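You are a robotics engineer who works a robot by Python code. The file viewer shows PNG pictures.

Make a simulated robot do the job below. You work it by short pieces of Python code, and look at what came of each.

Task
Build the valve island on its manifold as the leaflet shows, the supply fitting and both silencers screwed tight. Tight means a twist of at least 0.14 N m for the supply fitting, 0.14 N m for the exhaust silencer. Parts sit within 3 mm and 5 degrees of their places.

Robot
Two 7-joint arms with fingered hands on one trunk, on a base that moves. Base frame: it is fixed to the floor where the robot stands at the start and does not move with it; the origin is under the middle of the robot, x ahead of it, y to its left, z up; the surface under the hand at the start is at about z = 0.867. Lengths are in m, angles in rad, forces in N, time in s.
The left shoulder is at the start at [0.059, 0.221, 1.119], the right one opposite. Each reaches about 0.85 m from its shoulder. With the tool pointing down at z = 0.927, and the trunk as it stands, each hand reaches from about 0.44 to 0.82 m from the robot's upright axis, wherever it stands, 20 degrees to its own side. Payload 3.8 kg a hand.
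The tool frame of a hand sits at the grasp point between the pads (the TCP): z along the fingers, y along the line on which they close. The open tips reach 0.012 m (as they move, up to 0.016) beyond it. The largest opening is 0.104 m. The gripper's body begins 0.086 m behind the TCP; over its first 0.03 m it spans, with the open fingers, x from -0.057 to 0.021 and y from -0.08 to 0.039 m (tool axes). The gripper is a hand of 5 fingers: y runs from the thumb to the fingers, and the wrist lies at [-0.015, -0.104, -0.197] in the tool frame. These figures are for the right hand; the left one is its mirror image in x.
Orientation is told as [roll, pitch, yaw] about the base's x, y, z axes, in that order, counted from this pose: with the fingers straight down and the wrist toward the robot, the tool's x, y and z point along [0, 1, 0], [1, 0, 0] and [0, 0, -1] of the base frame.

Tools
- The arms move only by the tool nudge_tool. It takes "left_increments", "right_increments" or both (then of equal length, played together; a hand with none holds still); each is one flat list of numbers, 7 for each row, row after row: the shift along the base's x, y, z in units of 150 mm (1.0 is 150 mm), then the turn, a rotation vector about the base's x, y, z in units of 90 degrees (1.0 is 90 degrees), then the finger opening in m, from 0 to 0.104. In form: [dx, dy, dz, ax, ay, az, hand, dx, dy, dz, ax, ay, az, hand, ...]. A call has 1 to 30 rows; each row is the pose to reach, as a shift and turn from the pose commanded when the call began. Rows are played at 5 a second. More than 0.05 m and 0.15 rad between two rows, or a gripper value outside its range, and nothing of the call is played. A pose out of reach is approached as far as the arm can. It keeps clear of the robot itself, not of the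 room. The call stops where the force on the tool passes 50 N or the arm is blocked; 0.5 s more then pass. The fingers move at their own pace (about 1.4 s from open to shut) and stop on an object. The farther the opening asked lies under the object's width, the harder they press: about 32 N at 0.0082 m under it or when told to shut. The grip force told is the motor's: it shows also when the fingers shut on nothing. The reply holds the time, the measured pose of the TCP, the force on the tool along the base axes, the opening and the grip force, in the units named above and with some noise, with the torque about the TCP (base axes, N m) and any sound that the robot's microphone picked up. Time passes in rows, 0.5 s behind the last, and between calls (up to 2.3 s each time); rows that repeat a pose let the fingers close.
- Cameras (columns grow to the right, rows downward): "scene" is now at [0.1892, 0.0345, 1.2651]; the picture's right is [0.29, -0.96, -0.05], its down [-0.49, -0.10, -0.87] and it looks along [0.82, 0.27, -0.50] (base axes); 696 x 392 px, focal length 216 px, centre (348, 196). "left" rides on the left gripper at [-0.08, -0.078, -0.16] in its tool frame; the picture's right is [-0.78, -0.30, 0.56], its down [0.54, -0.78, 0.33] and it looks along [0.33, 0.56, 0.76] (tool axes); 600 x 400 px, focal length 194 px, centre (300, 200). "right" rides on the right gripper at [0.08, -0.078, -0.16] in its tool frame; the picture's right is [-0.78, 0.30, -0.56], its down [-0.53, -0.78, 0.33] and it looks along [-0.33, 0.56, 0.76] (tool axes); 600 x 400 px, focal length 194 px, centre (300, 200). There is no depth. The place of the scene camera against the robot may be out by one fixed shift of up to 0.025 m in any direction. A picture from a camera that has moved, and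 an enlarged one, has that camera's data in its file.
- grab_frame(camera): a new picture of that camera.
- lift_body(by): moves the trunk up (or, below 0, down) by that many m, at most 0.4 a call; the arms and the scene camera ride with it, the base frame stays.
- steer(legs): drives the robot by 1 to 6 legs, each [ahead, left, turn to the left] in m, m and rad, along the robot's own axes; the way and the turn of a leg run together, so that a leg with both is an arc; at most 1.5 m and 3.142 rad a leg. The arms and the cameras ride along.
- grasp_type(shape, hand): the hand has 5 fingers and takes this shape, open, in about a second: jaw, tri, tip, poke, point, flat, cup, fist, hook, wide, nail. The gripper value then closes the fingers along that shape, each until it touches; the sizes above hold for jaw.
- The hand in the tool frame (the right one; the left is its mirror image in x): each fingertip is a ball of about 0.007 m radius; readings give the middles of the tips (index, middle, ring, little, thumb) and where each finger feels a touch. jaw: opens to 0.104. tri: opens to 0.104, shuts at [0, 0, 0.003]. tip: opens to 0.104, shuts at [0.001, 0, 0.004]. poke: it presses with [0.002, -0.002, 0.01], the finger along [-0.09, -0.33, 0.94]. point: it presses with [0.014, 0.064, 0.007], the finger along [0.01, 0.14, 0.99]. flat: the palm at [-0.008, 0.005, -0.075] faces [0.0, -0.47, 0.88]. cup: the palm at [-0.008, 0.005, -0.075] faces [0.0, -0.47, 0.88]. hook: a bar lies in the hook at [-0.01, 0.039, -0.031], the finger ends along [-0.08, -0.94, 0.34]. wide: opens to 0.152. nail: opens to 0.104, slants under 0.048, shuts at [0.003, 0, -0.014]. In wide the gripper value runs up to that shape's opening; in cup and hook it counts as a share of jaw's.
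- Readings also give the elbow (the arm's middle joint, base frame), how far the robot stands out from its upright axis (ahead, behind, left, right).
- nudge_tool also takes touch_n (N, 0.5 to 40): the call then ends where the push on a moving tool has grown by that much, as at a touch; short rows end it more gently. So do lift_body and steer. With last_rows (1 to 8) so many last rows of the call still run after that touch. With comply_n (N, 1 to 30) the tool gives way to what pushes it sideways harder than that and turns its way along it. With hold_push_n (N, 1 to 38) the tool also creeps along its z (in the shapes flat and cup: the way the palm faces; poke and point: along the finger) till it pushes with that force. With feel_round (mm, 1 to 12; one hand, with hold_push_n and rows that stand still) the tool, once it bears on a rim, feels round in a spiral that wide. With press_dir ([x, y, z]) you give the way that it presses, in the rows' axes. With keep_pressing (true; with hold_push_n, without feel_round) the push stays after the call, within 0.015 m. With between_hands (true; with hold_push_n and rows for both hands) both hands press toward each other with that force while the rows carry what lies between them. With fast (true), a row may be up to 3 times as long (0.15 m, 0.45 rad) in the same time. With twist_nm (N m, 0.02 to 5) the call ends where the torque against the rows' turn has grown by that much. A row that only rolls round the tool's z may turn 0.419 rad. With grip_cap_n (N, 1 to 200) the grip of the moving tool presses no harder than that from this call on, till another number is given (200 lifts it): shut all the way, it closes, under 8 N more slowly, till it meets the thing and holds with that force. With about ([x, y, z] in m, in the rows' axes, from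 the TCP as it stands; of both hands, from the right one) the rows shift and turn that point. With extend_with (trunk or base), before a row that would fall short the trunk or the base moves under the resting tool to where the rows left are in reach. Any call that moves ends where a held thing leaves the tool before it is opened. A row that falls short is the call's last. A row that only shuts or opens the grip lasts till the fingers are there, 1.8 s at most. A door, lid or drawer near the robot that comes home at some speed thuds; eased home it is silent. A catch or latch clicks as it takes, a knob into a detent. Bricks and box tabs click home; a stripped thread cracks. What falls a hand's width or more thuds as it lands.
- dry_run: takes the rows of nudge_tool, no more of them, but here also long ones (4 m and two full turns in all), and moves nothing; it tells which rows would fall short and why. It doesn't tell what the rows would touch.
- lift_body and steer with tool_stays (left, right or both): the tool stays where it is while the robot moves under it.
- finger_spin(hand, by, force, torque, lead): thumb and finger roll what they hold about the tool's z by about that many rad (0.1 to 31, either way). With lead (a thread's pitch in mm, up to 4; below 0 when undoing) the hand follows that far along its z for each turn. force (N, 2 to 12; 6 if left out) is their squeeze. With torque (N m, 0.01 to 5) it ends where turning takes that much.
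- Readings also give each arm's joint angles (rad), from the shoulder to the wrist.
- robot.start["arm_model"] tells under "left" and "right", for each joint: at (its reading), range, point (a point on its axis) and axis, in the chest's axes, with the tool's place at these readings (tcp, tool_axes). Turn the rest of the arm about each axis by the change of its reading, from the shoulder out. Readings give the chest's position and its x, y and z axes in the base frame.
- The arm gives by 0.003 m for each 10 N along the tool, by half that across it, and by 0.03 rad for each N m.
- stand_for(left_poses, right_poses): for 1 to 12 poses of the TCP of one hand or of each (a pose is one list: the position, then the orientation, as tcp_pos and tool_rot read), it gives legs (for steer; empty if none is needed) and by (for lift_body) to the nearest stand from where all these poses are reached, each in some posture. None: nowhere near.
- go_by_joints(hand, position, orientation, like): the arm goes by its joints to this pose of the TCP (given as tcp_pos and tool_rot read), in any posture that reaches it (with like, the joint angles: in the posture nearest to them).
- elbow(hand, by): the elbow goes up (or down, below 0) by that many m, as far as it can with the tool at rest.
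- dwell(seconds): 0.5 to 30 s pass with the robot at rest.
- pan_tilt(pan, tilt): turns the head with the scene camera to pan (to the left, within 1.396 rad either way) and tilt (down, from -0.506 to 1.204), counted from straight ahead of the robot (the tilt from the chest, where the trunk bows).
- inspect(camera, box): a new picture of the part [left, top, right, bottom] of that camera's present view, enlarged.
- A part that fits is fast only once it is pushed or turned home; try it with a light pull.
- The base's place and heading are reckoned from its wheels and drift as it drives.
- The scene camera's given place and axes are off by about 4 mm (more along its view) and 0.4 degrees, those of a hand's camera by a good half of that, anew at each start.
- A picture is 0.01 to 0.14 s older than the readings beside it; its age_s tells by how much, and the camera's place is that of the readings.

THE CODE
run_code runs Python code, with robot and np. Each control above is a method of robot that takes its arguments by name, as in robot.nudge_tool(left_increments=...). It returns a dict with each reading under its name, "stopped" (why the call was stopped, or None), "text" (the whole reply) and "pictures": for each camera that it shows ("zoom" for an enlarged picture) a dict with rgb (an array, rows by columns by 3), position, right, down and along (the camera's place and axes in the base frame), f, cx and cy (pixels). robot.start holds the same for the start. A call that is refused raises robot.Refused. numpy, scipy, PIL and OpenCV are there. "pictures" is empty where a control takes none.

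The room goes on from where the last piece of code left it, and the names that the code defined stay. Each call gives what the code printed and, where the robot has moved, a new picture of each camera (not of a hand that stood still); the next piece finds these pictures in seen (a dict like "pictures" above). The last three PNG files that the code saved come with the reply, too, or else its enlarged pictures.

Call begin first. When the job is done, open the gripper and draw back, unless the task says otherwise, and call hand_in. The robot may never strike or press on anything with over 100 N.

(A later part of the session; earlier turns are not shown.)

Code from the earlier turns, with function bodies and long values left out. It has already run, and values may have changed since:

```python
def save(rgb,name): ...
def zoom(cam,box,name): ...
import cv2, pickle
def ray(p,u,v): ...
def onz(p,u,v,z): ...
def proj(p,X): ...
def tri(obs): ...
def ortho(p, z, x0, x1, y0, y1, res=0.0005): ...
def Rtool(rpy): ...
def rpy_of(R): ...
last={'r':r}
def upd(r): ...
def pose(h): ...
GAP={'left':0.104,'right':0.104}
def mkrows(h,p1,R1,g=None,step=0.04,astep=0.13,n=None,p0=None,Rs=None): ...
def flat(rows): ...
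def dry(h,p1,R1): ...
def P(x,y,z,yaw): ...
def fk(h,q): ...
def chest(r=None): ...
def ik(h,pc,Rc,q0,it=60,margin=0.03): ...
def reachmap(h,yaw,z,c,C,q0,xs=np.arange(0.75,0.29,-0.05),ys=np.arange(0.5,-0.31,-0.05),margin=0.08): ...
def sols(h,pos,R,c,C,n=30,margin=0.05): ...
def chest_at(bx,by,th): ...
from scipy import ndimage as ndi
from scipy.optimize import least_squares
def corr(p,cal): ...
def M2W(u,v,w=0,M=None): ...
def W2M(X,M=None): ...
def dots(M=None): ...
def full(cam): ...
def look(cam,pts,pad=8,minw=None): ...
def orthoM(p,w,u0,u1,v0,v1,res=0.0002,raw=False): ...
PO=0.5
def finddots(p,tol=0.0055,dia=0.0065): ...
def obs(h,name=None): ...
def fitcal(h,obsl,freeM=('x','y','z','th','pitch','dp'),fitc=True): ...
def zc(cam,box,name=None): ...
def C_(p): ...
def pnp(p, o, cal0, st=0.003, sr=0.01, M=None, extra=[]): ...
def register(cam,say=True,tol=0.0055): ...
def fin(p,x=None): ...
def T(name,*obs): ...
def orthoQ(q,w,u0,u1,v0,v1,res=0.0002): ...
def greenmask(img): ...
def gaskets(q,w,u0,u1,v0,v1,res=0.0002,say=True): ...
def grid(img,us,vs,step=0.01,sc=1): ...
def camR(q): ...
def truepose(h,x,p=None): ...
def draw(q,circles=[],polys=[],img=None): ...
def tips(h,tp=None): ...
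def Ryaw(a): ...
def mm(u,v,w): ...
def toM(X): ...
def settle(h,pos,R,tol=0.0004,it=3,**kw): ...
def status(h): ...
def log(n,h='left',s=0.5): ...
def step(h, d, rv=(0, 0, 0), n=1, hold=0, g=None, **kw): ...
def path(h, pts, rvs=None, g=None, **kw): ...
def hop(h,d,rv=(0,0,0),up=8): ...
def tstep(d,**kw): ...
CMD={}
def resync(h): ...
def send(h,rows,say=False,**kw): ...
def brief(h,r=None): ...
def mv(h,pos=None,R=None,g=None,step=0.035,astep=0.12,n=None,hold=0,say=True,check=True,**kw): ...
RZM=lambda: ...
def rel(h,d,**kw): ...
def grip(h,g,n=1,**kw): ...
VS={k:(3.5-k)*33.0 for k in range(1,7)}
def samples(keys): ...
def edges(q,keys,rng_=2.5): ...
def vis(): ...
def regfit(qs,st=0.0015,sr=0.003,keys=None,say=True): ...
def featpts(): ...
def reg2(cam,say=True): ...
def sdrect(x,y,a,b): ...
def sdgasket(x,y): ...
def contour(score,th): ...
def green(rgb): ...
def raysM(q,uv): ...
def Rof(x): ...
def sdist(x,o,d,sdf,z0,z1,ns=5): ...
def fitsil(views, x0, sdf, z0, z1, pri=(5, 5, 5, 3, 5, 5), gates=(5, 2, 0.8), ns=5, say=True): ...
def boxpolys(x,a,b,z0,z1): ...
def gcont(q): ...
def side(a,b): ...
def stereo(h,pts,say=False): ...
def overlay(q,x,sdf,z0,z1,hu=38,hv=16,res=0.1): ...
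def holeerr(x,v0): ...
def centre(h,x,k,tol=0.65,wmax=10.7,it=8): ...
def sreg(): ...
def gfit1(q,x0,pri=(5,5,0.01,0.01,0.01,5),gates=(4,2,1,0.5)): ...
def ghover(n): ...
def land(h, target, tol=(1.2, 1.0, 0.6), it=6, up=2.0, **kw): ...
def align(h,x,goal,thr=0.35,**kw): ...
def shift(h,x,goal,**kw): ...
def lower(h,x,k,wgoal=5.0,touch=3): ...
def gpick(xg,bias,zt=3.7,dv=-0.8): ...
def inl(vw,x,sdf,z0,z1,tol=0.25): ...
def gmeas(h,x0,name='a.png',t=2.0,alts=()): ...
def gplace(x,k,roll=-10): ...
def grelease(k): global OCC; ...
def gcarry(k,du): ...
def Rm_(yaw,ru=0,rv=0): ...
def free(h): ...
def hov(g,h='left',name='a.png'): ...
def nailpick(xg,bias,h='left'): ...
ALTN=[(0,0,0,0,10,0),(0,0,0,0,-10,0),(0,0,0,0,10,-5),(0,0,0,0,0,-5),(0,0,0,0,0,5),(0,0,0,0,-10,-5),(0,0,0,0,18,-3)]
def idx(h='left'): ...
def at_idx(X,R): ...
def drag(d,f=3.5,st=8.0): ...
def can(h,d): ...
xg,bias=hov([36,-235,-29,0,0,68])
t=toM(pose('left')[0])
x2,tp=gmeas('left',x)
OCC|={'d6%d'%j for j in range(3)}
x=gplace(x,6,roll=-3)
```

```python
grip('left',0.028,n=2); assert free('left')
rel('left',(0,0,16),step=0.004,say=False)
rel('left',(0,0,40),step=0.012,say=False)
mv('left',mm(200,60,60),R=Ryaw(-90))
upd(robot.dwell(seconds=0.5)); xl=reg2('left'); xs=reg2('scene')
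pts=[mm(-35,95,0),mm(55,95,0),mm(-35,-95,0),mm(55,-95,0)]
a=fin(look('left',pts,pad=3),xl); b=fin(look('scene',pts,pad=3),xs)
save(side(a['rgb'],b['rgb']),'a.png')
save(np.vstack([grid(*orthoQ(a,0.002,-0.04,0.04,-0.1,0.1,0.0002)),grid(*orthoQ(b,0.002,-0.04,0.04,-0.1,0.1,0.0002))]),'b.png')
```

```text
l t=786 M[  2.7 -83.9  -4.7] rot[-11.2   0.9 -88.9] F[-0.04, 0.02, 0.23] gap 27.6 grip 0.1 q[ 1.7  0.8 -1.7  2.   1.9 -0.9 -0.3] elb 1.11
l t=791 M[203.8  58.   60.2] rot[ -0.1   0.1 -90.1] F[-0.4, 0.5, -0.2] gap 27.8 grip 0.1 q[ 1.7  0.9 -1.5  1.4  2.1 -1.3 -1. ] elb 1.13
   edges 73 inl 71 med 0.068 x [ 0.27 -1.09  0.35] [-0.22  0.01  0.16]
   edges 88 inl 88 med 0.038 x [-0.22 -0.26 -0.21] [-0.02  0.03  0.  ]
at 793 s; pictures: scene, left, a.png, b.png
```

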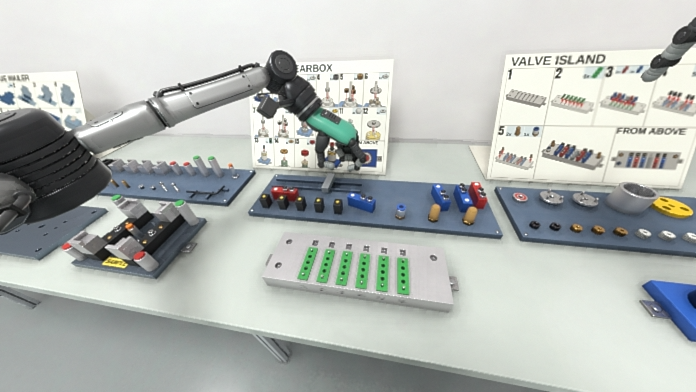

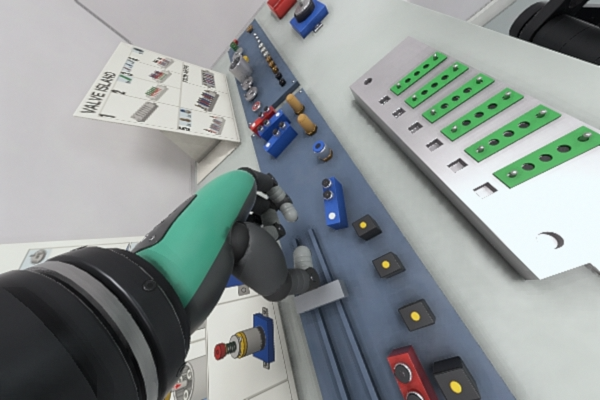

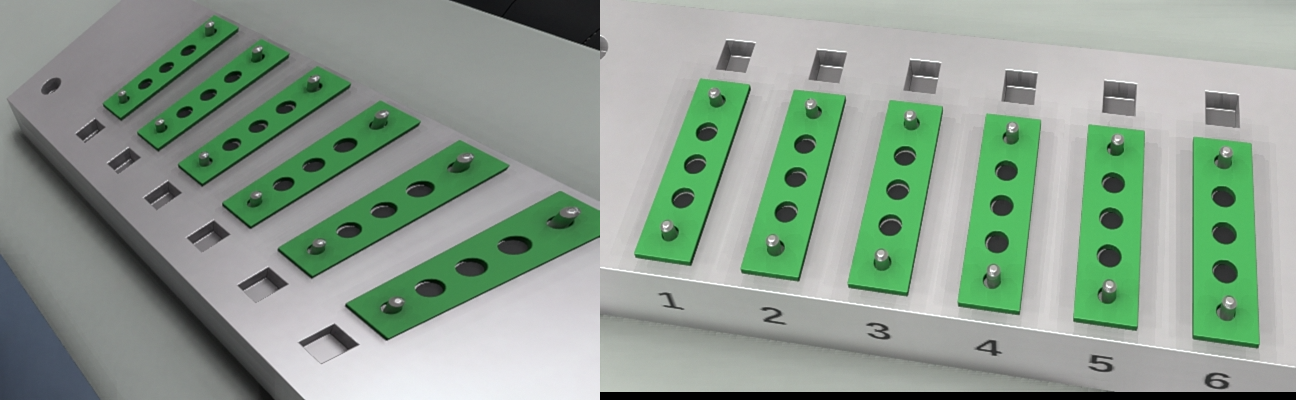

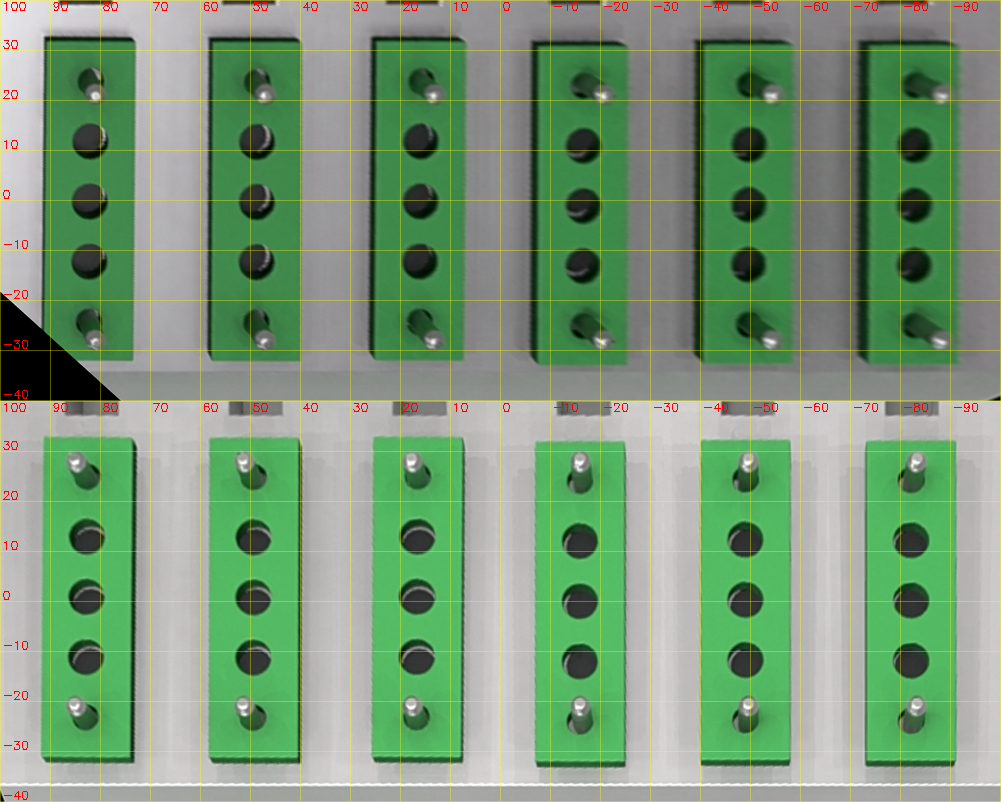

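```python
def boxsamples(a,b,z0,z1,stp=1.5,mg=1.5):
    P_,T_,N1,N2=[],[],[],[]; lo=np.array([-a,-b,z0]); hi=np.array([a,b,z1]); I=np.eye(3)
    for ax in range(3):
        o1,o2=[i for i in range(3) if i!=ax]
        for s1 in (-1,1):
            for s2 in (-1,1):
                for t in np.linspace(lo[ax]+mg,hi[ax]-mg,max(2,int((hi[ax]-lo[ax]-2*mg)/stp))):
                    p_=np.zeros(3); p_[ax]=t; p_[o1]=hi[o1] if s1>0 else lo[o1]; p_[o2]=hi[o2] if s2>0 else lo[o2]
                    P_.append(p_);T_.append(I[ax]);N1.append(s1*I[o1]);N2.append(s2*I[o2])
    return tuple(np.array(z) for z in (P_,T_,N1,N2))
def PM(q,Xm): return proj(q,M2W(Xm[...,0]/1000,Xm[...,1]/1000,Xm[...,2]/1000))
def boxmatch(q,x,smp,rad,colour=None,gmin=5.0):
    P_,T_,N1,N2=smp; R=Rof(x); X=x[:3]+P_@R.T; o=W2M(q['position'])*1000; vd=o-X; dist=np.linalg.norm(vd,axis=1); vd/=dist[:,None]
    f1=((N1@R.T)*vd).sum(1); f2=((N2@R.T)*vd).sum(1); ok=(np.maximum(f1,f2)>0.08)
    uv=PM(q,X); t=PM(q,X+T_@R.T)-uv; t/=np.linalg.norm(t,axis=1)[:,None]; n=np.c_[-t[:,1],t[:,0]]
    if 'sm' not in q: q['sm']=ndi.gaussian_filter(np.asarray(q['rgb']).astype(np.float32),(0.7,0.7,0))
    im=q['sm']; H,W=im.shape[:2]; ppm=q['f']/((X-o)@(RZM().T@q['along'])); rp=rad*np.median(ppm); s=np.arange(-np.ceil(rp)-3,np.ceil(rp)+3.01,0.5)
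    pts=uv[:,None,None,:]+s[None,:,None,None]*n[:,None,None,:]+np.array([-2.5,0,2.5])[None,None,:,None]*t[:,None,None,:]-PO
    ok&=(pts[...,0].min((1,2))>0)&(pts[...,1].min((1,2))>0)&(pts[...,0].max((1,2))<W-1)&(pts[...,1].max((1,2))<H-1)
    pr=np.stack([ndi.map_coordinates(im[...,c_],[pts[...,1],pts[...,0]],order=1,mode='nearest').mean(2) for c_ in range(3)],-1)
    g=np.linalg.norm(pr[:,2:]-pr[:,:-2],axis=2); sg=s[1:-1]; out=[]
    for i in np.where(ok)[0]:
        gi=g[i]; pk=np.where((gi[1:-1]>=gi[:-2])&(gi[1:-1]>gi[2:])&(gi[1:-1]>gmin)&(np.abs(sg[1:-1])<=rp))[0]+1
        if colour is not None: pk=[j for j in pk if colour(pr[i,max(0,j+1-5)]) or colour(pr[i,min(len(s)-1,j+1+5)])]
        if not len(pk): continue
        pk=np.array(pk); j=pk[np.argmax(np.sqrt(gi[pk])*np.exp(-0.5*(sg[pk]/(0.8*rp))**2))]
        d=sg[j]+0.5*0.5*(gi[j-1]-gi[j+1])/(gi[j-1]-2*gi[j]+gi[j+1]-1e-9)
        out.append((i,*(uv[i]+d*n[i]),*n[i],ppm[i]))
    return np.array(out).reshape(-1,6)
def fitbox(qs,x0,dims,colour=None,pri=(5,5,5,4,4,4),rads=(3,2,1.2,0.7,0.5),freed=False,say=True):
    x0=np.array(x0,float); x=x0.copy(); dims=np.array(dims,float); d0=dims.copy()
    for rad in rads:
        smp=boxsamples(dims[0],dims[1],0,dims[2]); ms=[boxmatch(q,x,smp,rad,colour) for q in qs]; dc=dims.copy()
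        def res(y):
            sc=y[6:9]/dc if freed else 1; R=Rof(y); o=[]
            for q,m in zip(qs,ms):
                uv=PM(q,y[:3]+(smp[0][m[:,0].astype(int)]*sc)@R.T); o.append(((uv-m[:,1:3])*m[:,3:5]).sum(1)/m[:,5])
            return np.r_[np.concatenate(o)/(rad/5),(y[:6]-x0)/np.array(pri),(y[6:9]-d0)/1.0]
        s=least_squares(res,np.r_[x,dims],loss='cauchy'); x=s.x[:6]
        if freed: dims=s.x[6:9]
    rr=s.fun[:-9]*rad/5; n=int((abs(rr)<0.2).sum())
    if say: print('   box',np.round(x,2),'n',[len(m) for m in ms],'inl',n,'med %.3f'%np.median(abs(rr)),np.round(dims,2) if freed else '')
    return x,n
def drawbox(q,x,dims):
    im=np.asarray(q['rgb']).copy(); P_,T_,N1,N2=boxsamples(dims[0],dims[1],0,dims[2],stp=1.5,mg=0); R=Rof(x); X=x[:3]+P_@R.T; vd=W2M(q['position'])*1000-X
    ok=np.maximum(((N1@R.T)*vd).sum(1),((N2@R.T)*vd).sum(1))>0
    for u,v in PM(q,X[ok])-PO: cv2.circle(im,(int(u*16),int(v*16)),10,(255,255,0),-1,cv2.LINE_AA,4)
    return im
def corners(x,dims): 
    x=np.array(x,float); return [mm(*(x[:3]+Rof(x)@[s*dims[0],t*dims[1],z*dims[2]])) for s in (-1,1) for t in (-1,1) for z in (0,1)]
upd(robot.grasp_type(shape='tip',hand='left')); resync('left'); GAP['left']=0.03
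mv('left',mm(240,105,60),R=Rm_(-91,-3),g=0.03,say=False)
mv('left',mm(240,105,30),step=0.012)
BL=[32,9,12]; x0=[242,104,-8,0,0,-1]
a,b,tp=stereo('left',corners(x0,BL)); bias=tp[0]-pose('left')[0]
xb,n=fitbox([a,b],x0,BL,pri=(5,5,2,0.5,0.5,5),freed=True)
save(side(drawbox(a,xb,BL),drawbox(b,xb,BL)),'a.png')
```

```text
l t=798 M[237.9 105.8  28.6] rot[ -0.2  -2.8 -90.9] F[1.2, 0.2, 0.3] gap 30.1 grip 0.1 q[ 1.7  0.8 -1.5  1.1  2.2 -1.3 -1.3] elb 1.11
   box [240.44 103.96  -9.47   0.01  -0.19  -2.98] n [125, 158] inl 271 med 0.034 [33.32  8.94 13.74]
at 799 s; pictures: scene, left, a.png
```

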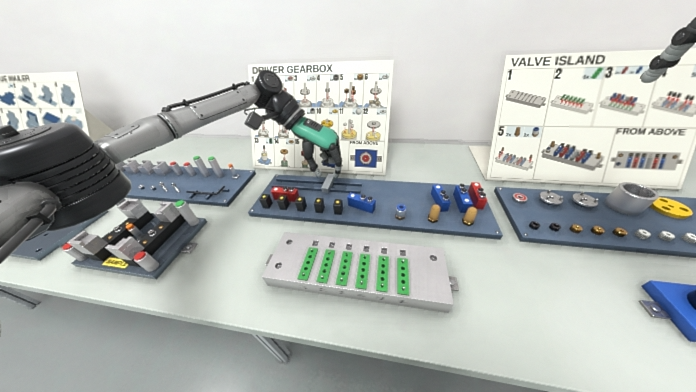

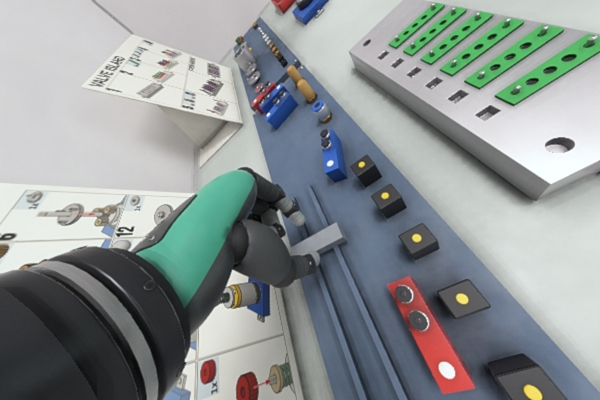

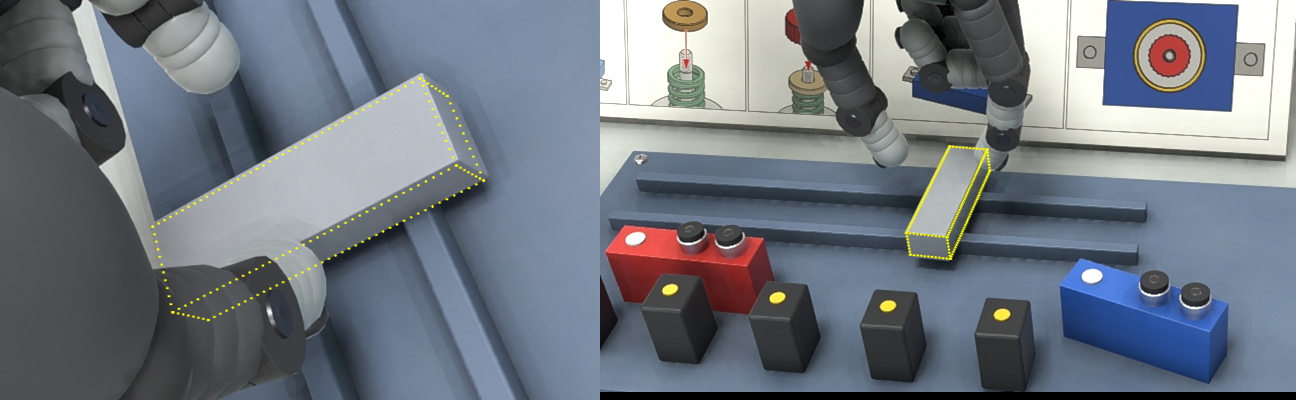

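```python
BL=[32,9,13.8]
tgt=mm(239.1,103.7,4.0)-bias
mv('left',tgt+[0,0,0.012],R=Rm_(-93,-3),step=0.006,say=False); mv('left',tgt,step=0.004,touch_n=4,say=False); land('left',tgt,tol=(0.8,1.5,1.0),touch_n=4)
grip('left',0.0,n=5,grip_cap_n=12)
rel('left',(0,0,20),step=0.005)
rel('left',(0,0,40),step=0.015,say=False)
mv('left',mm(60,VS[4],65),R=Rm_(-90,-3),say=False)
mv('left',mm(-1,VS[4],36),step=0.015)
def bmeas(h,x0,dims,colour=None,name='a.png',alts=(),freed=False,cams=None):
    a,b,tp=stereo(h,corners(x0,dims)); best=None
    for dx in [np.zeros(6)]+[np.array(d_,float) for d_ in alts]:
        x,n=fitbox([a,b],np.array(x0,float)+dx,dims,colour,say=freed,freed=freed)
        if best is None or n>best[0]: best=(n,x)
    n,x=best; save(side(drawbox(a,x,dims),drawbox(b,x,dims)),name); last['ab']=(a,b)
    print('   box',np.round(x,2),'inl',n,'from read tcp',np.round(x[:3]-toM(pose(h)[0]),2)); return x
t=toM(pose('left')[0])
ALTB=[(0,0,0,0,6,0),(0,0,0,0,-6,0),(0,2,0,0,0,0),(0,-2,0,0,0,0),(2,0,0,0,0,0),(-2,0,0,0,0,0),(0,0,2,0,0,0),(0,0,-2,0,0,0)]
x=bmeas('left',[t[0]+1,t[1],t[2]-13.7,0,0,0],BL,alts=ALTB)
x=bmeas('left',x,BL,freed=True)
```

```text
land 4 [-0.4  0.4 -0.3]
l t=809 M[237.8 105.2   2.6] rot[  0.1  -3.  -93. ] F[-0.07, 0.05, 0.1] gap 14.2 grip 11.9 q[ 1.6  0.8 -1.5  1.1  2.2 -1.3 -1.3] elb 1.10 | left_touch: [[-0.0008, 0.0094, 0.0039], -, -, -, [-0.0001, -0.0085, 0.0033]]
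l t=810 M[238.4 103.7  25. ] rot[  0.2  -3.  -93. ] F[-0.3, -1.2, -0.4] gap 14.2 grip 12.0 q[ 1.6  0.8 -1.4  1.1  2.2 -1.4 -1.3] elb 1.11 | left_touch: [[-0.0005, 0.0102, 0.0042], -, -, -, [0.0007, -0.0086, 0.0026]]
l t=815 M[ -1.2 -18.5  37.7] rot[  0.   -2.9 -90.1] F[-1.2, 0.3, -0.4] gap 14.2 grip 12.3 q[ 1.7  1.2 -1.5  2.3  1.9 -0.9 -0.5] elb 1.12 | left_touch: [[-0.0001, 0.0092, 0.0038], -, -, -, [-0.0001, -0.0076, 0.0031]]
   box [ -1.38 -19.4   26.35  -0.06   2.47  -0.43] inl 165 from read tcp [ -0.33  -0.87 -11.67]
   box [ -1.67 -19.32  27.15   0.28   2.55  -0.42] n [101, 107] inl 189 med 0.030 [31.73  8.89 13.62]
   box [ -1.67 -19.32  27.15   0.28   2.55  -0.42] inl 189 from read tcp [ -0.61  -0.69 -10.87]
at 821 s; pictures: scene, left, a.png
```

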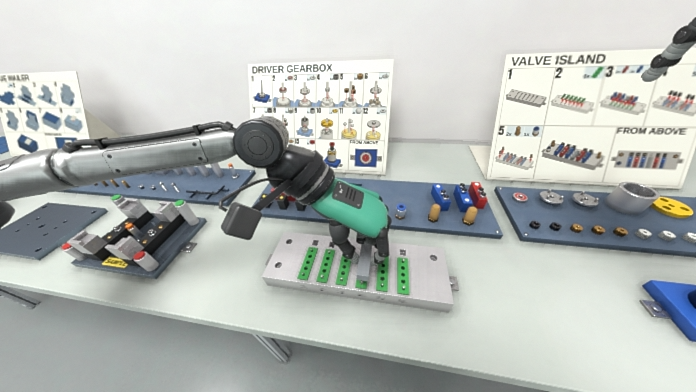

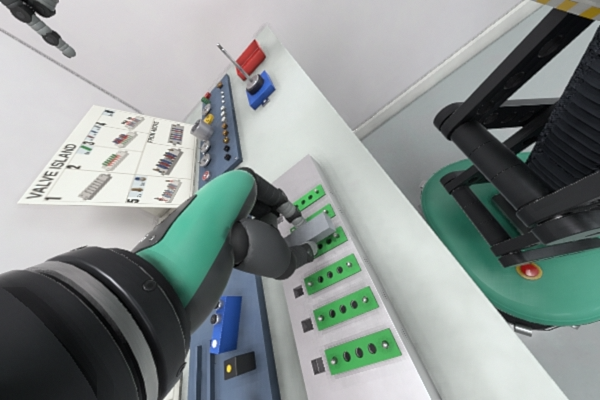

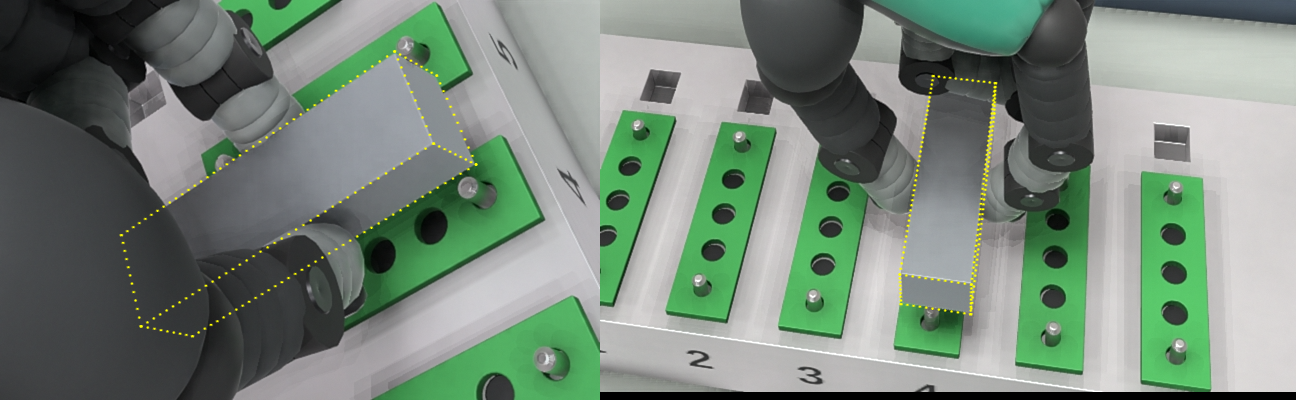

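```python
def bplace1(h,x,k,dims,colour=None,wh=12.5):
    align(h,x,[0,VS[k],wh+3,0,0,0],step=0.005,astep=0.05,say=False)
    x=bmeas(h,[0,VS[k],wh+3,0,0,0],dims,colour,alts=ALTB[2:6])
    if abs(x[5])>0.6 or abs(x[4])>1.2 or abs(x[3])>1.5: align(h,x,[0,VS[k],wh,0,0,0],step=0.003,say=False)
    else: shift(h,x,[0,VS[k],wh],step=0.003,say=False)
    x=bmeas(h,[0,VS[k],wh,0,0,0],dims,colour,alts=ALTB[2:6]); return x
def blower(h,x,k,dims,colour=None,wgoal=1.0,touch=4,u0=0):
    off=toM(pose(h)[0])-x[:3]
    mv(h,mm(*(np.array([u0,VS[k],wgoal])+off)),step=0.0012,touch_n=touch)
    x0=x.copy(); x0[:3]=toM(pose(h)[0])-off
    return bmeas(h,x0,dims,colour,alts=ALTB)
x=bplace1('left',x,4,BL)
x=blower('left',x,4,BL)
```

```text
box [  0.84 -17.7   14.5   -0.38  -0.58   0.05] inl 160 from read tcp [  0.16  -0.06 -12.62]
   box [  0.7  -17.5   13.21  -2.79  -0.52   1.86] inl 151 from read tcp [  0.83  -1.47 -12.91]
l t=833 M[ -1.7 -15.5  15.3] rot[  2.5  -3.3 -90. ] F[0.2, -0.8, 1.1] gap 13.8 grip 12.3 q[ 1.7  1.2 -1.6  2.3  1.8 -0.9 -0.5] elb 1.12 | left_touch: [[-0.001, 0.0102, 0.0034], -, -, -, [-0.0006, -0.0072, 0.0031]]
   box [ -0.46 -16.25   2.87  -1.15   0.03  -0.35] inl 144 from read tcp [  1.32  -0.73 -12.45]
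at 835 s; pictures: scene, left, a.png
```

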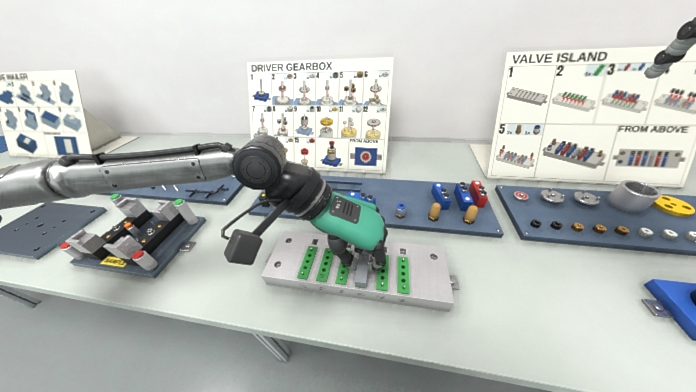

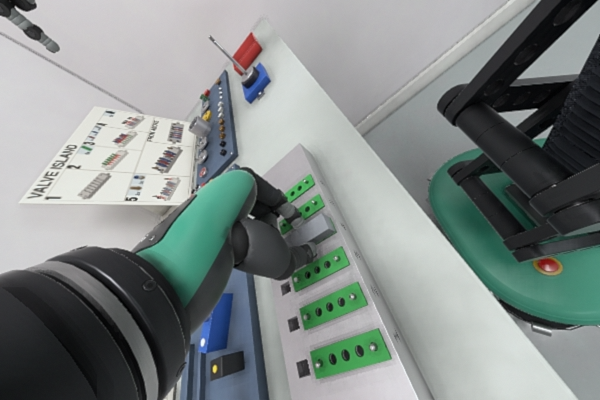

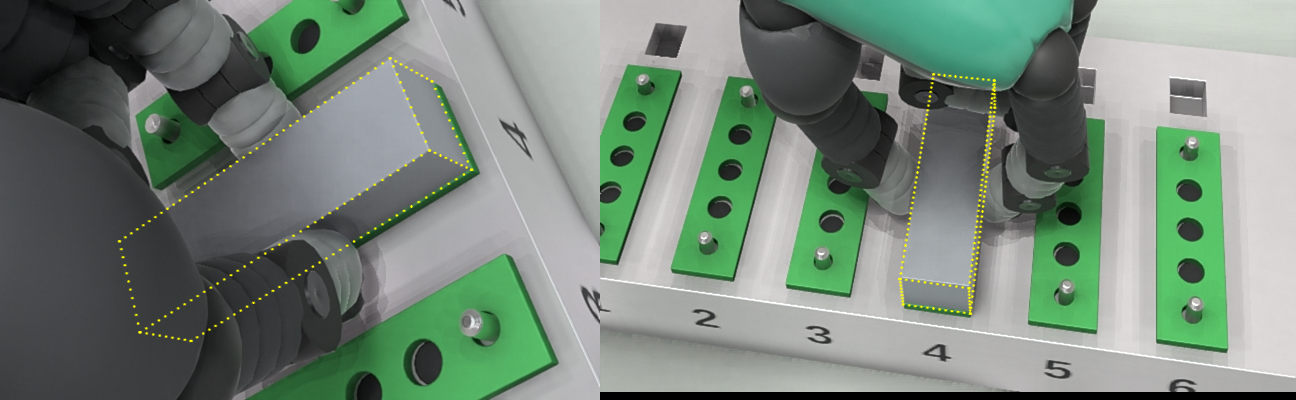

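```python
send('left',[[0]*6+[0.0]]*5,say=True,hold_push_n=4)
grip('left',0.027,n=2); print(free('left'))
x=bmeas('left',x,BL,alts=ALTB[6:])
```

```text
l t=838 M[ -1.6 -15.7  14.8] rot[  2.5  -3.3 -90. ] F[0.03, -0.54, 2.61] gap 13.8 grip 12.2 q[ 1.7  1.2 -1.6  2.3  1.8 -0.9 -0.5] elb 1.12 | left_touch: [[-0.0007, 0.0101, 0.0032], -, -, -, [0.0006, -0.0078, 0.0034]]
l t=840 M[ -1.1 -16.8  14.7] rot[  2.5  -3.3 -90. ] F[0.29, -1.41, 3.57] gap 29.1 grip 0.0 q[ 1.7  1.2 -1.6  2.3  1.8 -0.9 -0.5] elb 1.12 | heard: snap | left_touch: [-, -, -, -, [-0.0041, -0.0242, 0.0102]]
False
   box [  0.55 -16.38   2.87   0.8   -0.16   0.17] inl 165 from read tcp [  1.6    0.54 -11.85]
at 842 s; pictures: scene, left, a.png
```

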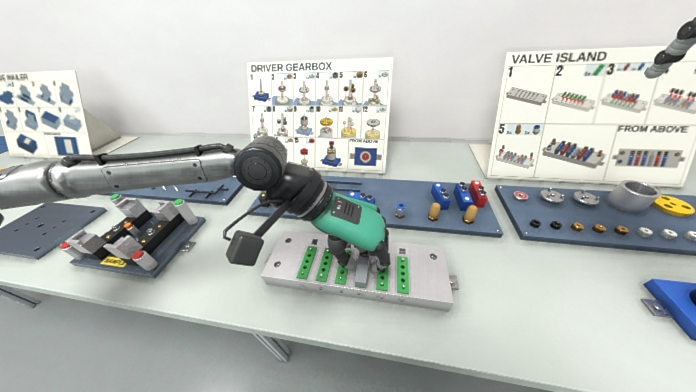

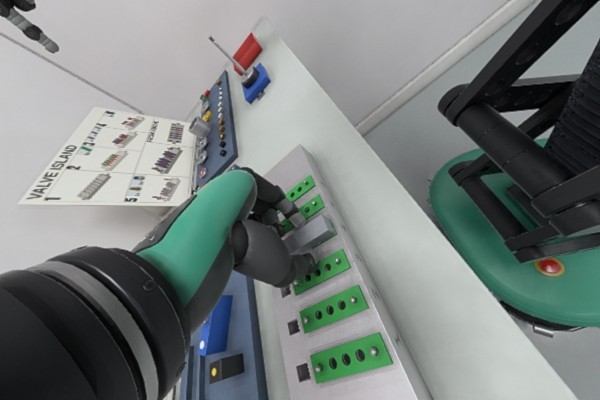

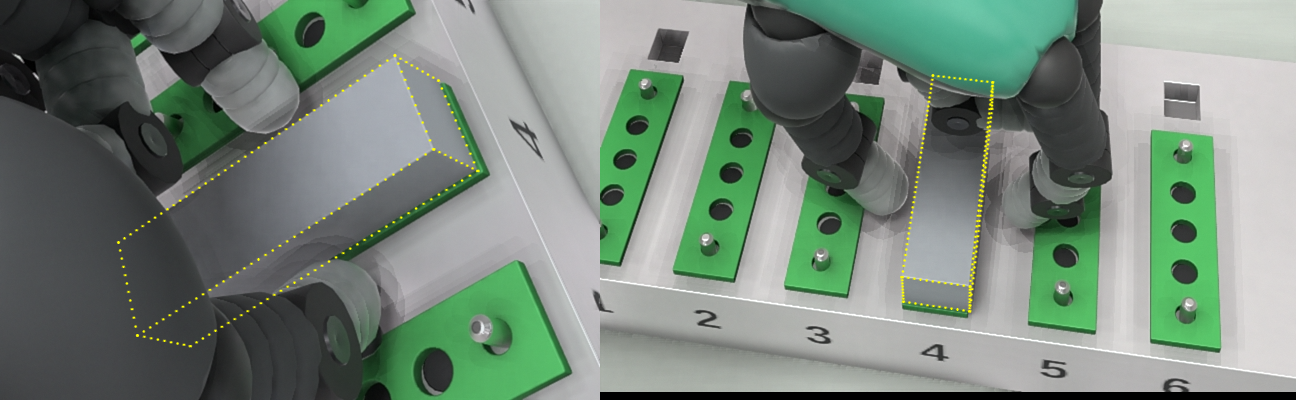

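```python
rel('left',(0,0,20),step=0.004)
rel('left',(0,0,40),step=0.012,say=False)
mv('left',mm(150,0,80),R=Ryaw(-90))
def overview(h='left',w=0.002):
    upd(robot.dwell(seconds=0.5)); xl=reg2(h); xs=reg2('scene')
    pts=[mm(-35,95,0),mm(55,95,20),mm(-35,-95,0),mm(55,-95,20)]
    a=fin(look(h,pts,pad=3),xl); b=fin(look('scene',pts,pad=3),xs)
    save(side(a['rgb'],b['rgb']),'a.png'); return a,b
a,b=overview()
x=bmeas('left',x,BL,alts=ALTB[6:],name='b.png',freed=True)
```

```text
l t=846 M[ -1.2 -14.9  31.7] rot[  2.5  -3.3 -90. ] F[0.4, -0.3, 0.2] gap 28.1 grip 0.1 q[ 1.8  1.2 -1.6  2.3  1.8 -0.9 -0.5] elb 1.12
l t=849 M[148.5  -1.1  80.6] rot[ -0.3  -0.1 -90.1] F[0.4, 0.2, 0.4] gap 28.4 grip 0.1 q[ 1.8  0.9 -1.5  1.6  2.  -1.2 -0.8] elb 1.13
   edges 68 inl 62 med 0.082 x [ 0.5  -1.36  0.5 ] [-0.21  0.09  0.05]
   edges 80 inl 80 med 0.047 x [-0.2  -0.19 -0.19] [-0.01  0.03  0.  ]
   box [ -0.04 -16.52  -0.88  -0.11  -0.27   0.  ] n [166, 124] inl 272 med 0.039 [31.73  8.89 18.37]
   box [ -0.04 -16.52  -0.87  -0.11  -0.27   0.  ] n [166, 124] inl 274 med 0.039 [31.73  8.89 18.37]
   box [ -0.04 -16.52  -0.88  -0.11  -0.27   0.  ] n [166, 124] inl 272 med 0.039 [31.73  8.89 18.37]
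   box [ -0.04 -16.52  -0.87  -0.11  -0.27   0.  ] inl 274 from read tcp [-148.46  -15.3   -81.49]
at 853 s; pictures: scene, left, a.png, b.png
```

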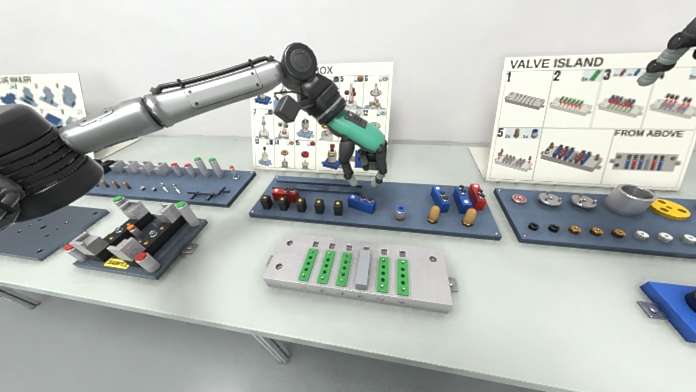

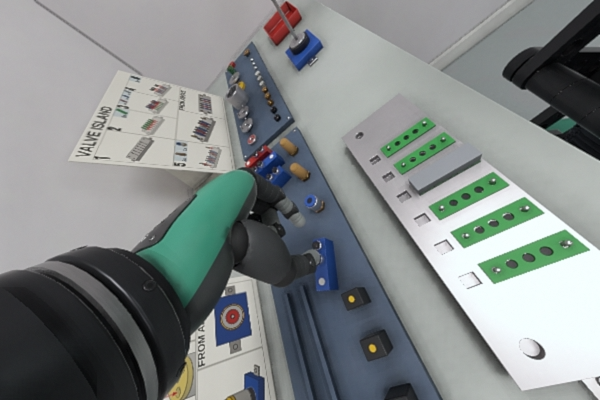

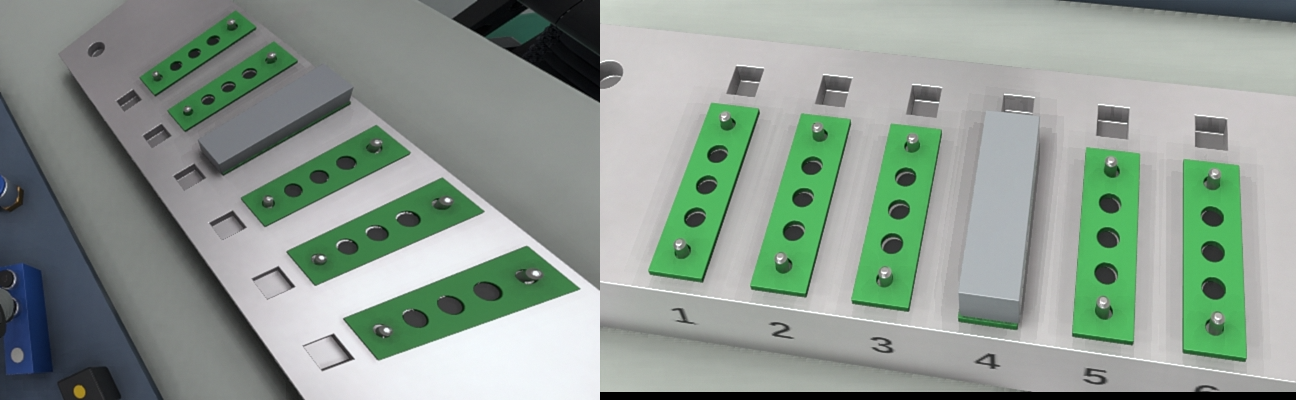

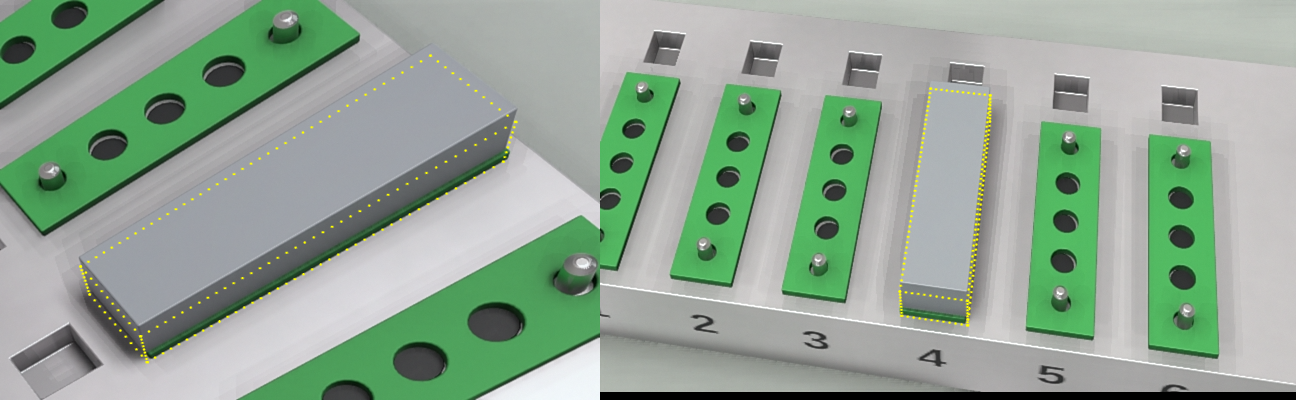

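```python
def faceM(q,u,v0,v1,w0,w1,res=0.05):
    vs=np.arange(v1,v0,-res); ws=np.arange(w1,w0,-res); Wm,V=np.meshgrid(ws,vs,indexing='ij')
    uv=(PM(q,np.stack([np.full_like(V,u),V,Wm],-1))-PO).astype(np.float32)
    im=cv2.remap(np.asarray(q['rgb']),uv[...,0],uv[...,1],cv2.INTER_CUBIC)
    for w in range(int(np.ceil(w0)),int(w1)+1):
        y=int((w1-w)/res); cv2.line(im,(0,y),(12 if w%5 else 30,y),(255,0,0),1)
        if w%5==0: cv2.putText(im,str(w),(32,y+4),0,0.45,(255,0,0),1)
    return im
a,b=last['ab']
save(faceM(b,-32,-62,30,-4,22,0.07),'a.png')
save(faceM(a,32,-30,30,-4,22,0.07),'b.png')
```

```text
at 853 s; pictures: a.png, b.png
```

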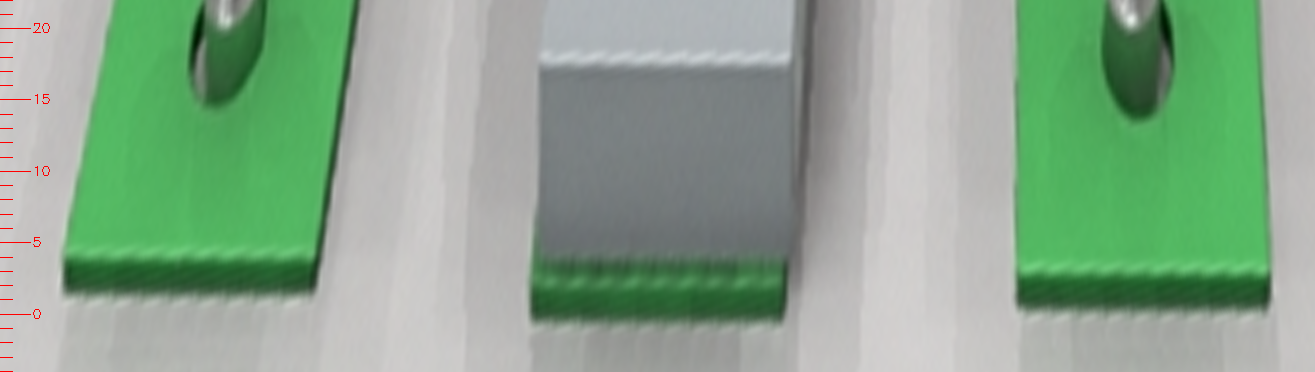

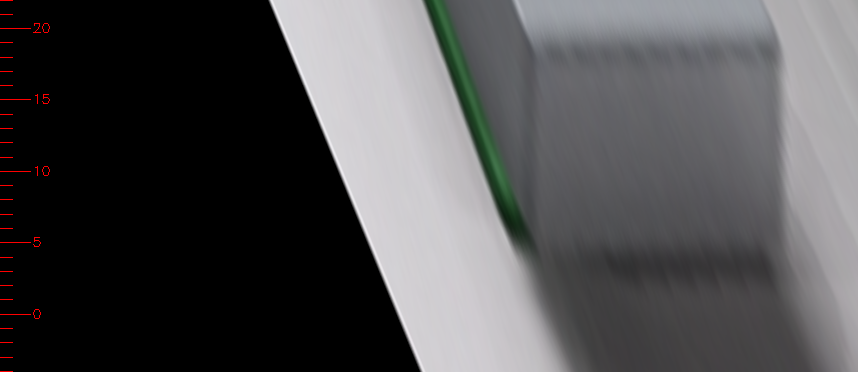

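```python
OCC.add('s4')
def isblue(c): return c[2]>1.5*c[0] and c[2]>1.25*c[1] and c[2]>50
def isred(c): return c[0]>1.7*c[1] and c[0]>1.7*c[2] and c[0]>50
VL=[32,9,28]
mv('left',mm(174,8,55),R=Ryaw(-107),g=0.08)
x0=[174,8.5,-17,0,0,73]
a,b,tp=stereo('left',corners(x0,VL)); bias=tp[0]-pose('left')[0]
xb,n=fitbox([a,b],x0,VL,isblue,pri=(5,5,2,0.5,0.5,5),rads=(5,3,2,1.2,0.7,0.5),freed=True)
save(side(drawbox(a,xb,VL),drawbox(b,xb,VL)),'a.png'); print(last['r']['left_fingertips'])
for k in (1,2,3):
    rows=mkrows('left',mm(0,VS[k],30),Ryaw(-180),p0=CMD['left']['p'],Rs=CMD['left']['R'])
    print(k,robot.dry_run(left_increments=flat(rows))['text'].split('\n')[0])
```

```text
l t=856 M[173.8   5.5  53.5] rot[   0.6   -0.1 -106.8] F[0.8, 0.7, -0.7] gap 80.1 grip 0.0 q[ 1.7  0.7 -1.5  1.4  2.1 -1.4 -1.2] elb 1.12
   box [172.88   8.84 -17.86  -0.41  -0.04  71.56] n [183, 179] inl 342 med 0.053 [31.82  8.96 27.69]
[[0.0003, 0.0471, 0.0046], [0.0087, -0.0024, -0.047], [0.0248, -0.0076, -0.0549], [0.036, -0.0086, -0.0622], [0.0, -0.0484, 0.0027]]
1 every row is in reach
2 every row is in reach
3 every row is in reach
at 859 s; pictures: scene, left, a.png
```

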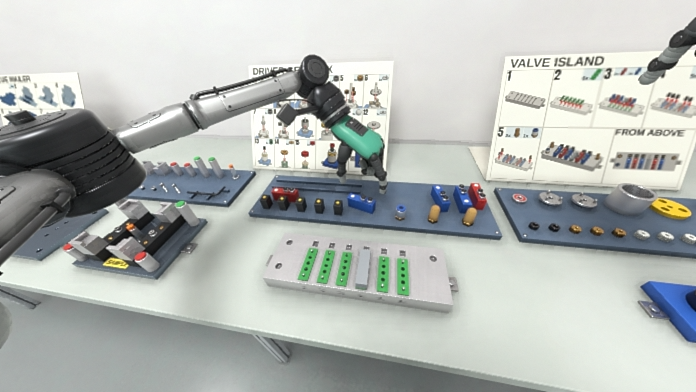

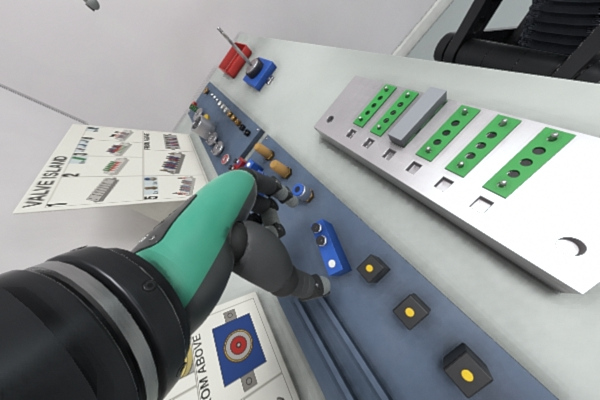

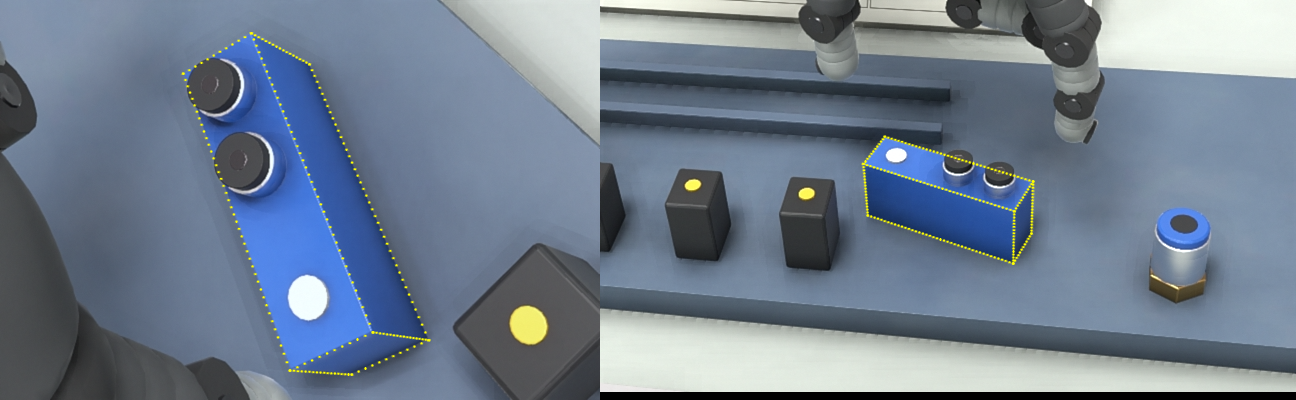

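```python
VL=[31.85,8.95,27.8]
def vpick(xb,bias,yaw,dz=5.5,cap=15,h='left'):
    R=Ryaw(yaw); tgt=mm(xb[0],xb[1],xb[2]+28-dz)-bias+R@np.array([0,0.0006,0])
    mv(h,tgt+[0,0,0.022],R=R,step=0.01,say=False); mv(h,tgt,step=0.005,touch_n=4,say=False)
    Rl=RZM().T@R
    for i in range(5):
        e=R.T@(pose(h)[0]-tgt)*1000
        if abs(e[0])<0.9 and abs(e[1])<2 and abs(e[2])<2: break
        d=tgt-CMD[h]['p']; send(h,[list((d+[0,0,0.002])/0.15)+[0,0,0,GAP[h]],list(d/0.15)+[0,0,0,GAP[h]]],touch_n=4)
    print('   land',i,np.round(e,1))
    grip(h,0.0,n=6,grip_cap_n=cap)
    rel(h,(0,0,20),step=0.005,hold=3)
vpick(xb,bias,xb[5]-180)
rel('left',(0,0,50),step=0.015,say=False)
mv('left',mm(40,VS[1],75),R=Ryaw(-180),astep=0.1)
mv('left',mm(0,VS[1],48),step=0.012)
t=toM(pose('left')[0])
x=bmeas('left',[t[0],t[1],t[2]-22.5,0,0,0],VL,isblue,alts=ALTB)
```

```text
land 0 [-0.8 -1.6 -1.2]
l t=866 M[173.6  10.1   2.3] rot[   0.     0.1 -108.2] F[0.13, -0.11, -0.08] gap 57.1 grip 14.6 q[ 1.7  0.7 -1.5  1.3  2.1 -1.3 -1.3] elb 1.11 | left_touch: [[-0.0003, 0.0307, 0.004], -, -, -, [0.0003, -0.0339, 0.0037]]
l t=867 M[174.5  10.2  23.3] rot[   0.     0.2 -108.2] F[-0.11, -0.02, -0.42] gap 57.7 grip 15.4 q[ 1.7  0.7 -1.5  1.3  2.1 -1.3 -1.2] elb 1.11 | left_touch: [[-0.0013, 0.0305, 0.0042], -, -, -, [0.0016, -0.0345, 0.0034]]
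l t=872 M[41.4 83.6 76.6] rot[   0.2    0.  -179.8] F[0.3, 0.0, -0.5] gap 57.2 grip 15.3 q[ 1.8  0.8 -1.6  1.7  2.2 -2.  -2. ] elb 1.14 | left_touch: [[-0.0008, 0.0305, 0.0038], -, -, -, [-0.0011, -0.0335, 0.0031]]
l t=874 M[-0.2 84.5 48.3] rot[   0.2    0.  -179.7] F[0.5, 0.4, -0.9] gap 57.2 grip 15.0 q[ 1.8  0.9 -1.6  1.9  2.2 -1.9 -2. ] elb 1.13 | left_touch: [[-0.002, 0.0299, 0.0036], -, -, -, [-0.0003, -0.0347, 0.0029]]
   box [ 1.58 85.   26.66  0.78  0.05 -0.11] inl 150 from read tcp [  2.08   0.78 -21.66]
at 875 s; pictures: scene, left, a.png
```

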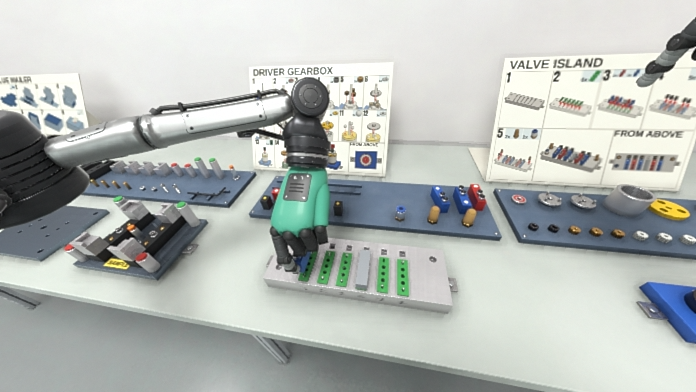

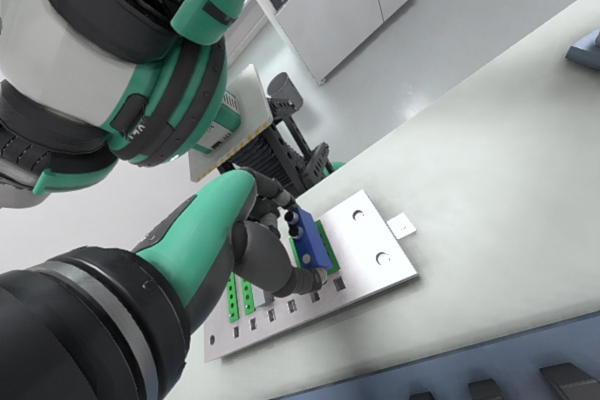

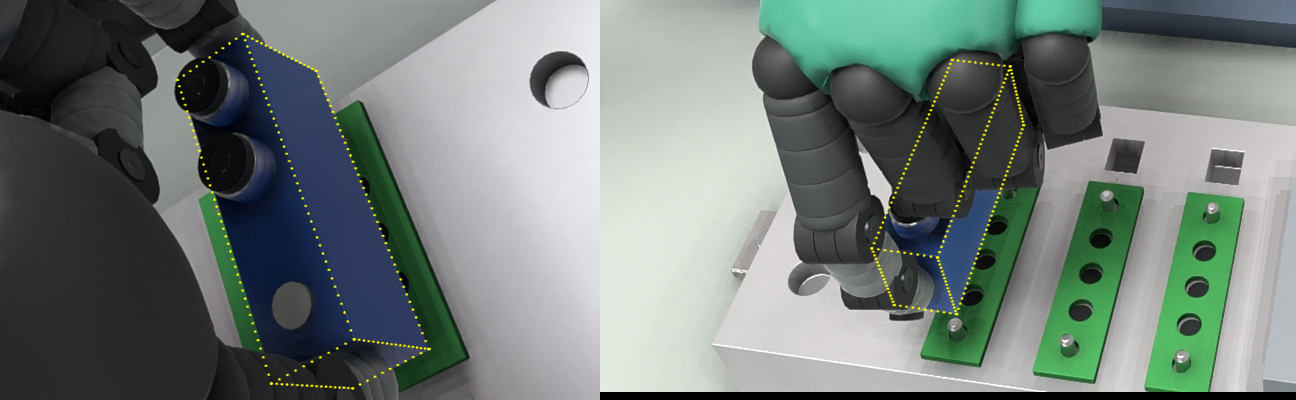

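```python
x=bplace1('left',x,1,VL,isblue)
x=blower('left',x,1,VL,isblue,wgoal=1.5)
```

```text
box [ 0.43 82.27 15.31  0.29 -0.26 -0.01] inl 154 from read tcp [  3.58   0.64 -21.11]
   box [-1.25 82.22 12.34  0.33 -0.23 -0.03] inl 151 from read tcp [  1.94   0.89 -21.48]
l t=888 M[-2.4 81.5 29.3] rot[   0.6   -0.1 -179.8] F[0.0, 1.0, 0.0] gap 57.2 grip 15.1 q[ 1.7  0.9 -1.6  1.9  2.2 -1.8 -2. ] elb 1.13 STOPPED: stopped in row 6 (left hand): the force on the tool changed by as much as was asked; the commanded pose now lies on the row's line, as far along as the tool got | left_touch: [[-0.0009, 0.0305, 0.0042], -, -, -, [0.0004, -0.0338, 0.0031]]
   box [-1.13 82.12  9.19  0.33 -0.29 -0.15] inl 161 from read tcp [  1.33   0.58 -20.23]
at 890 s; pictures: scene, left, a.png
```

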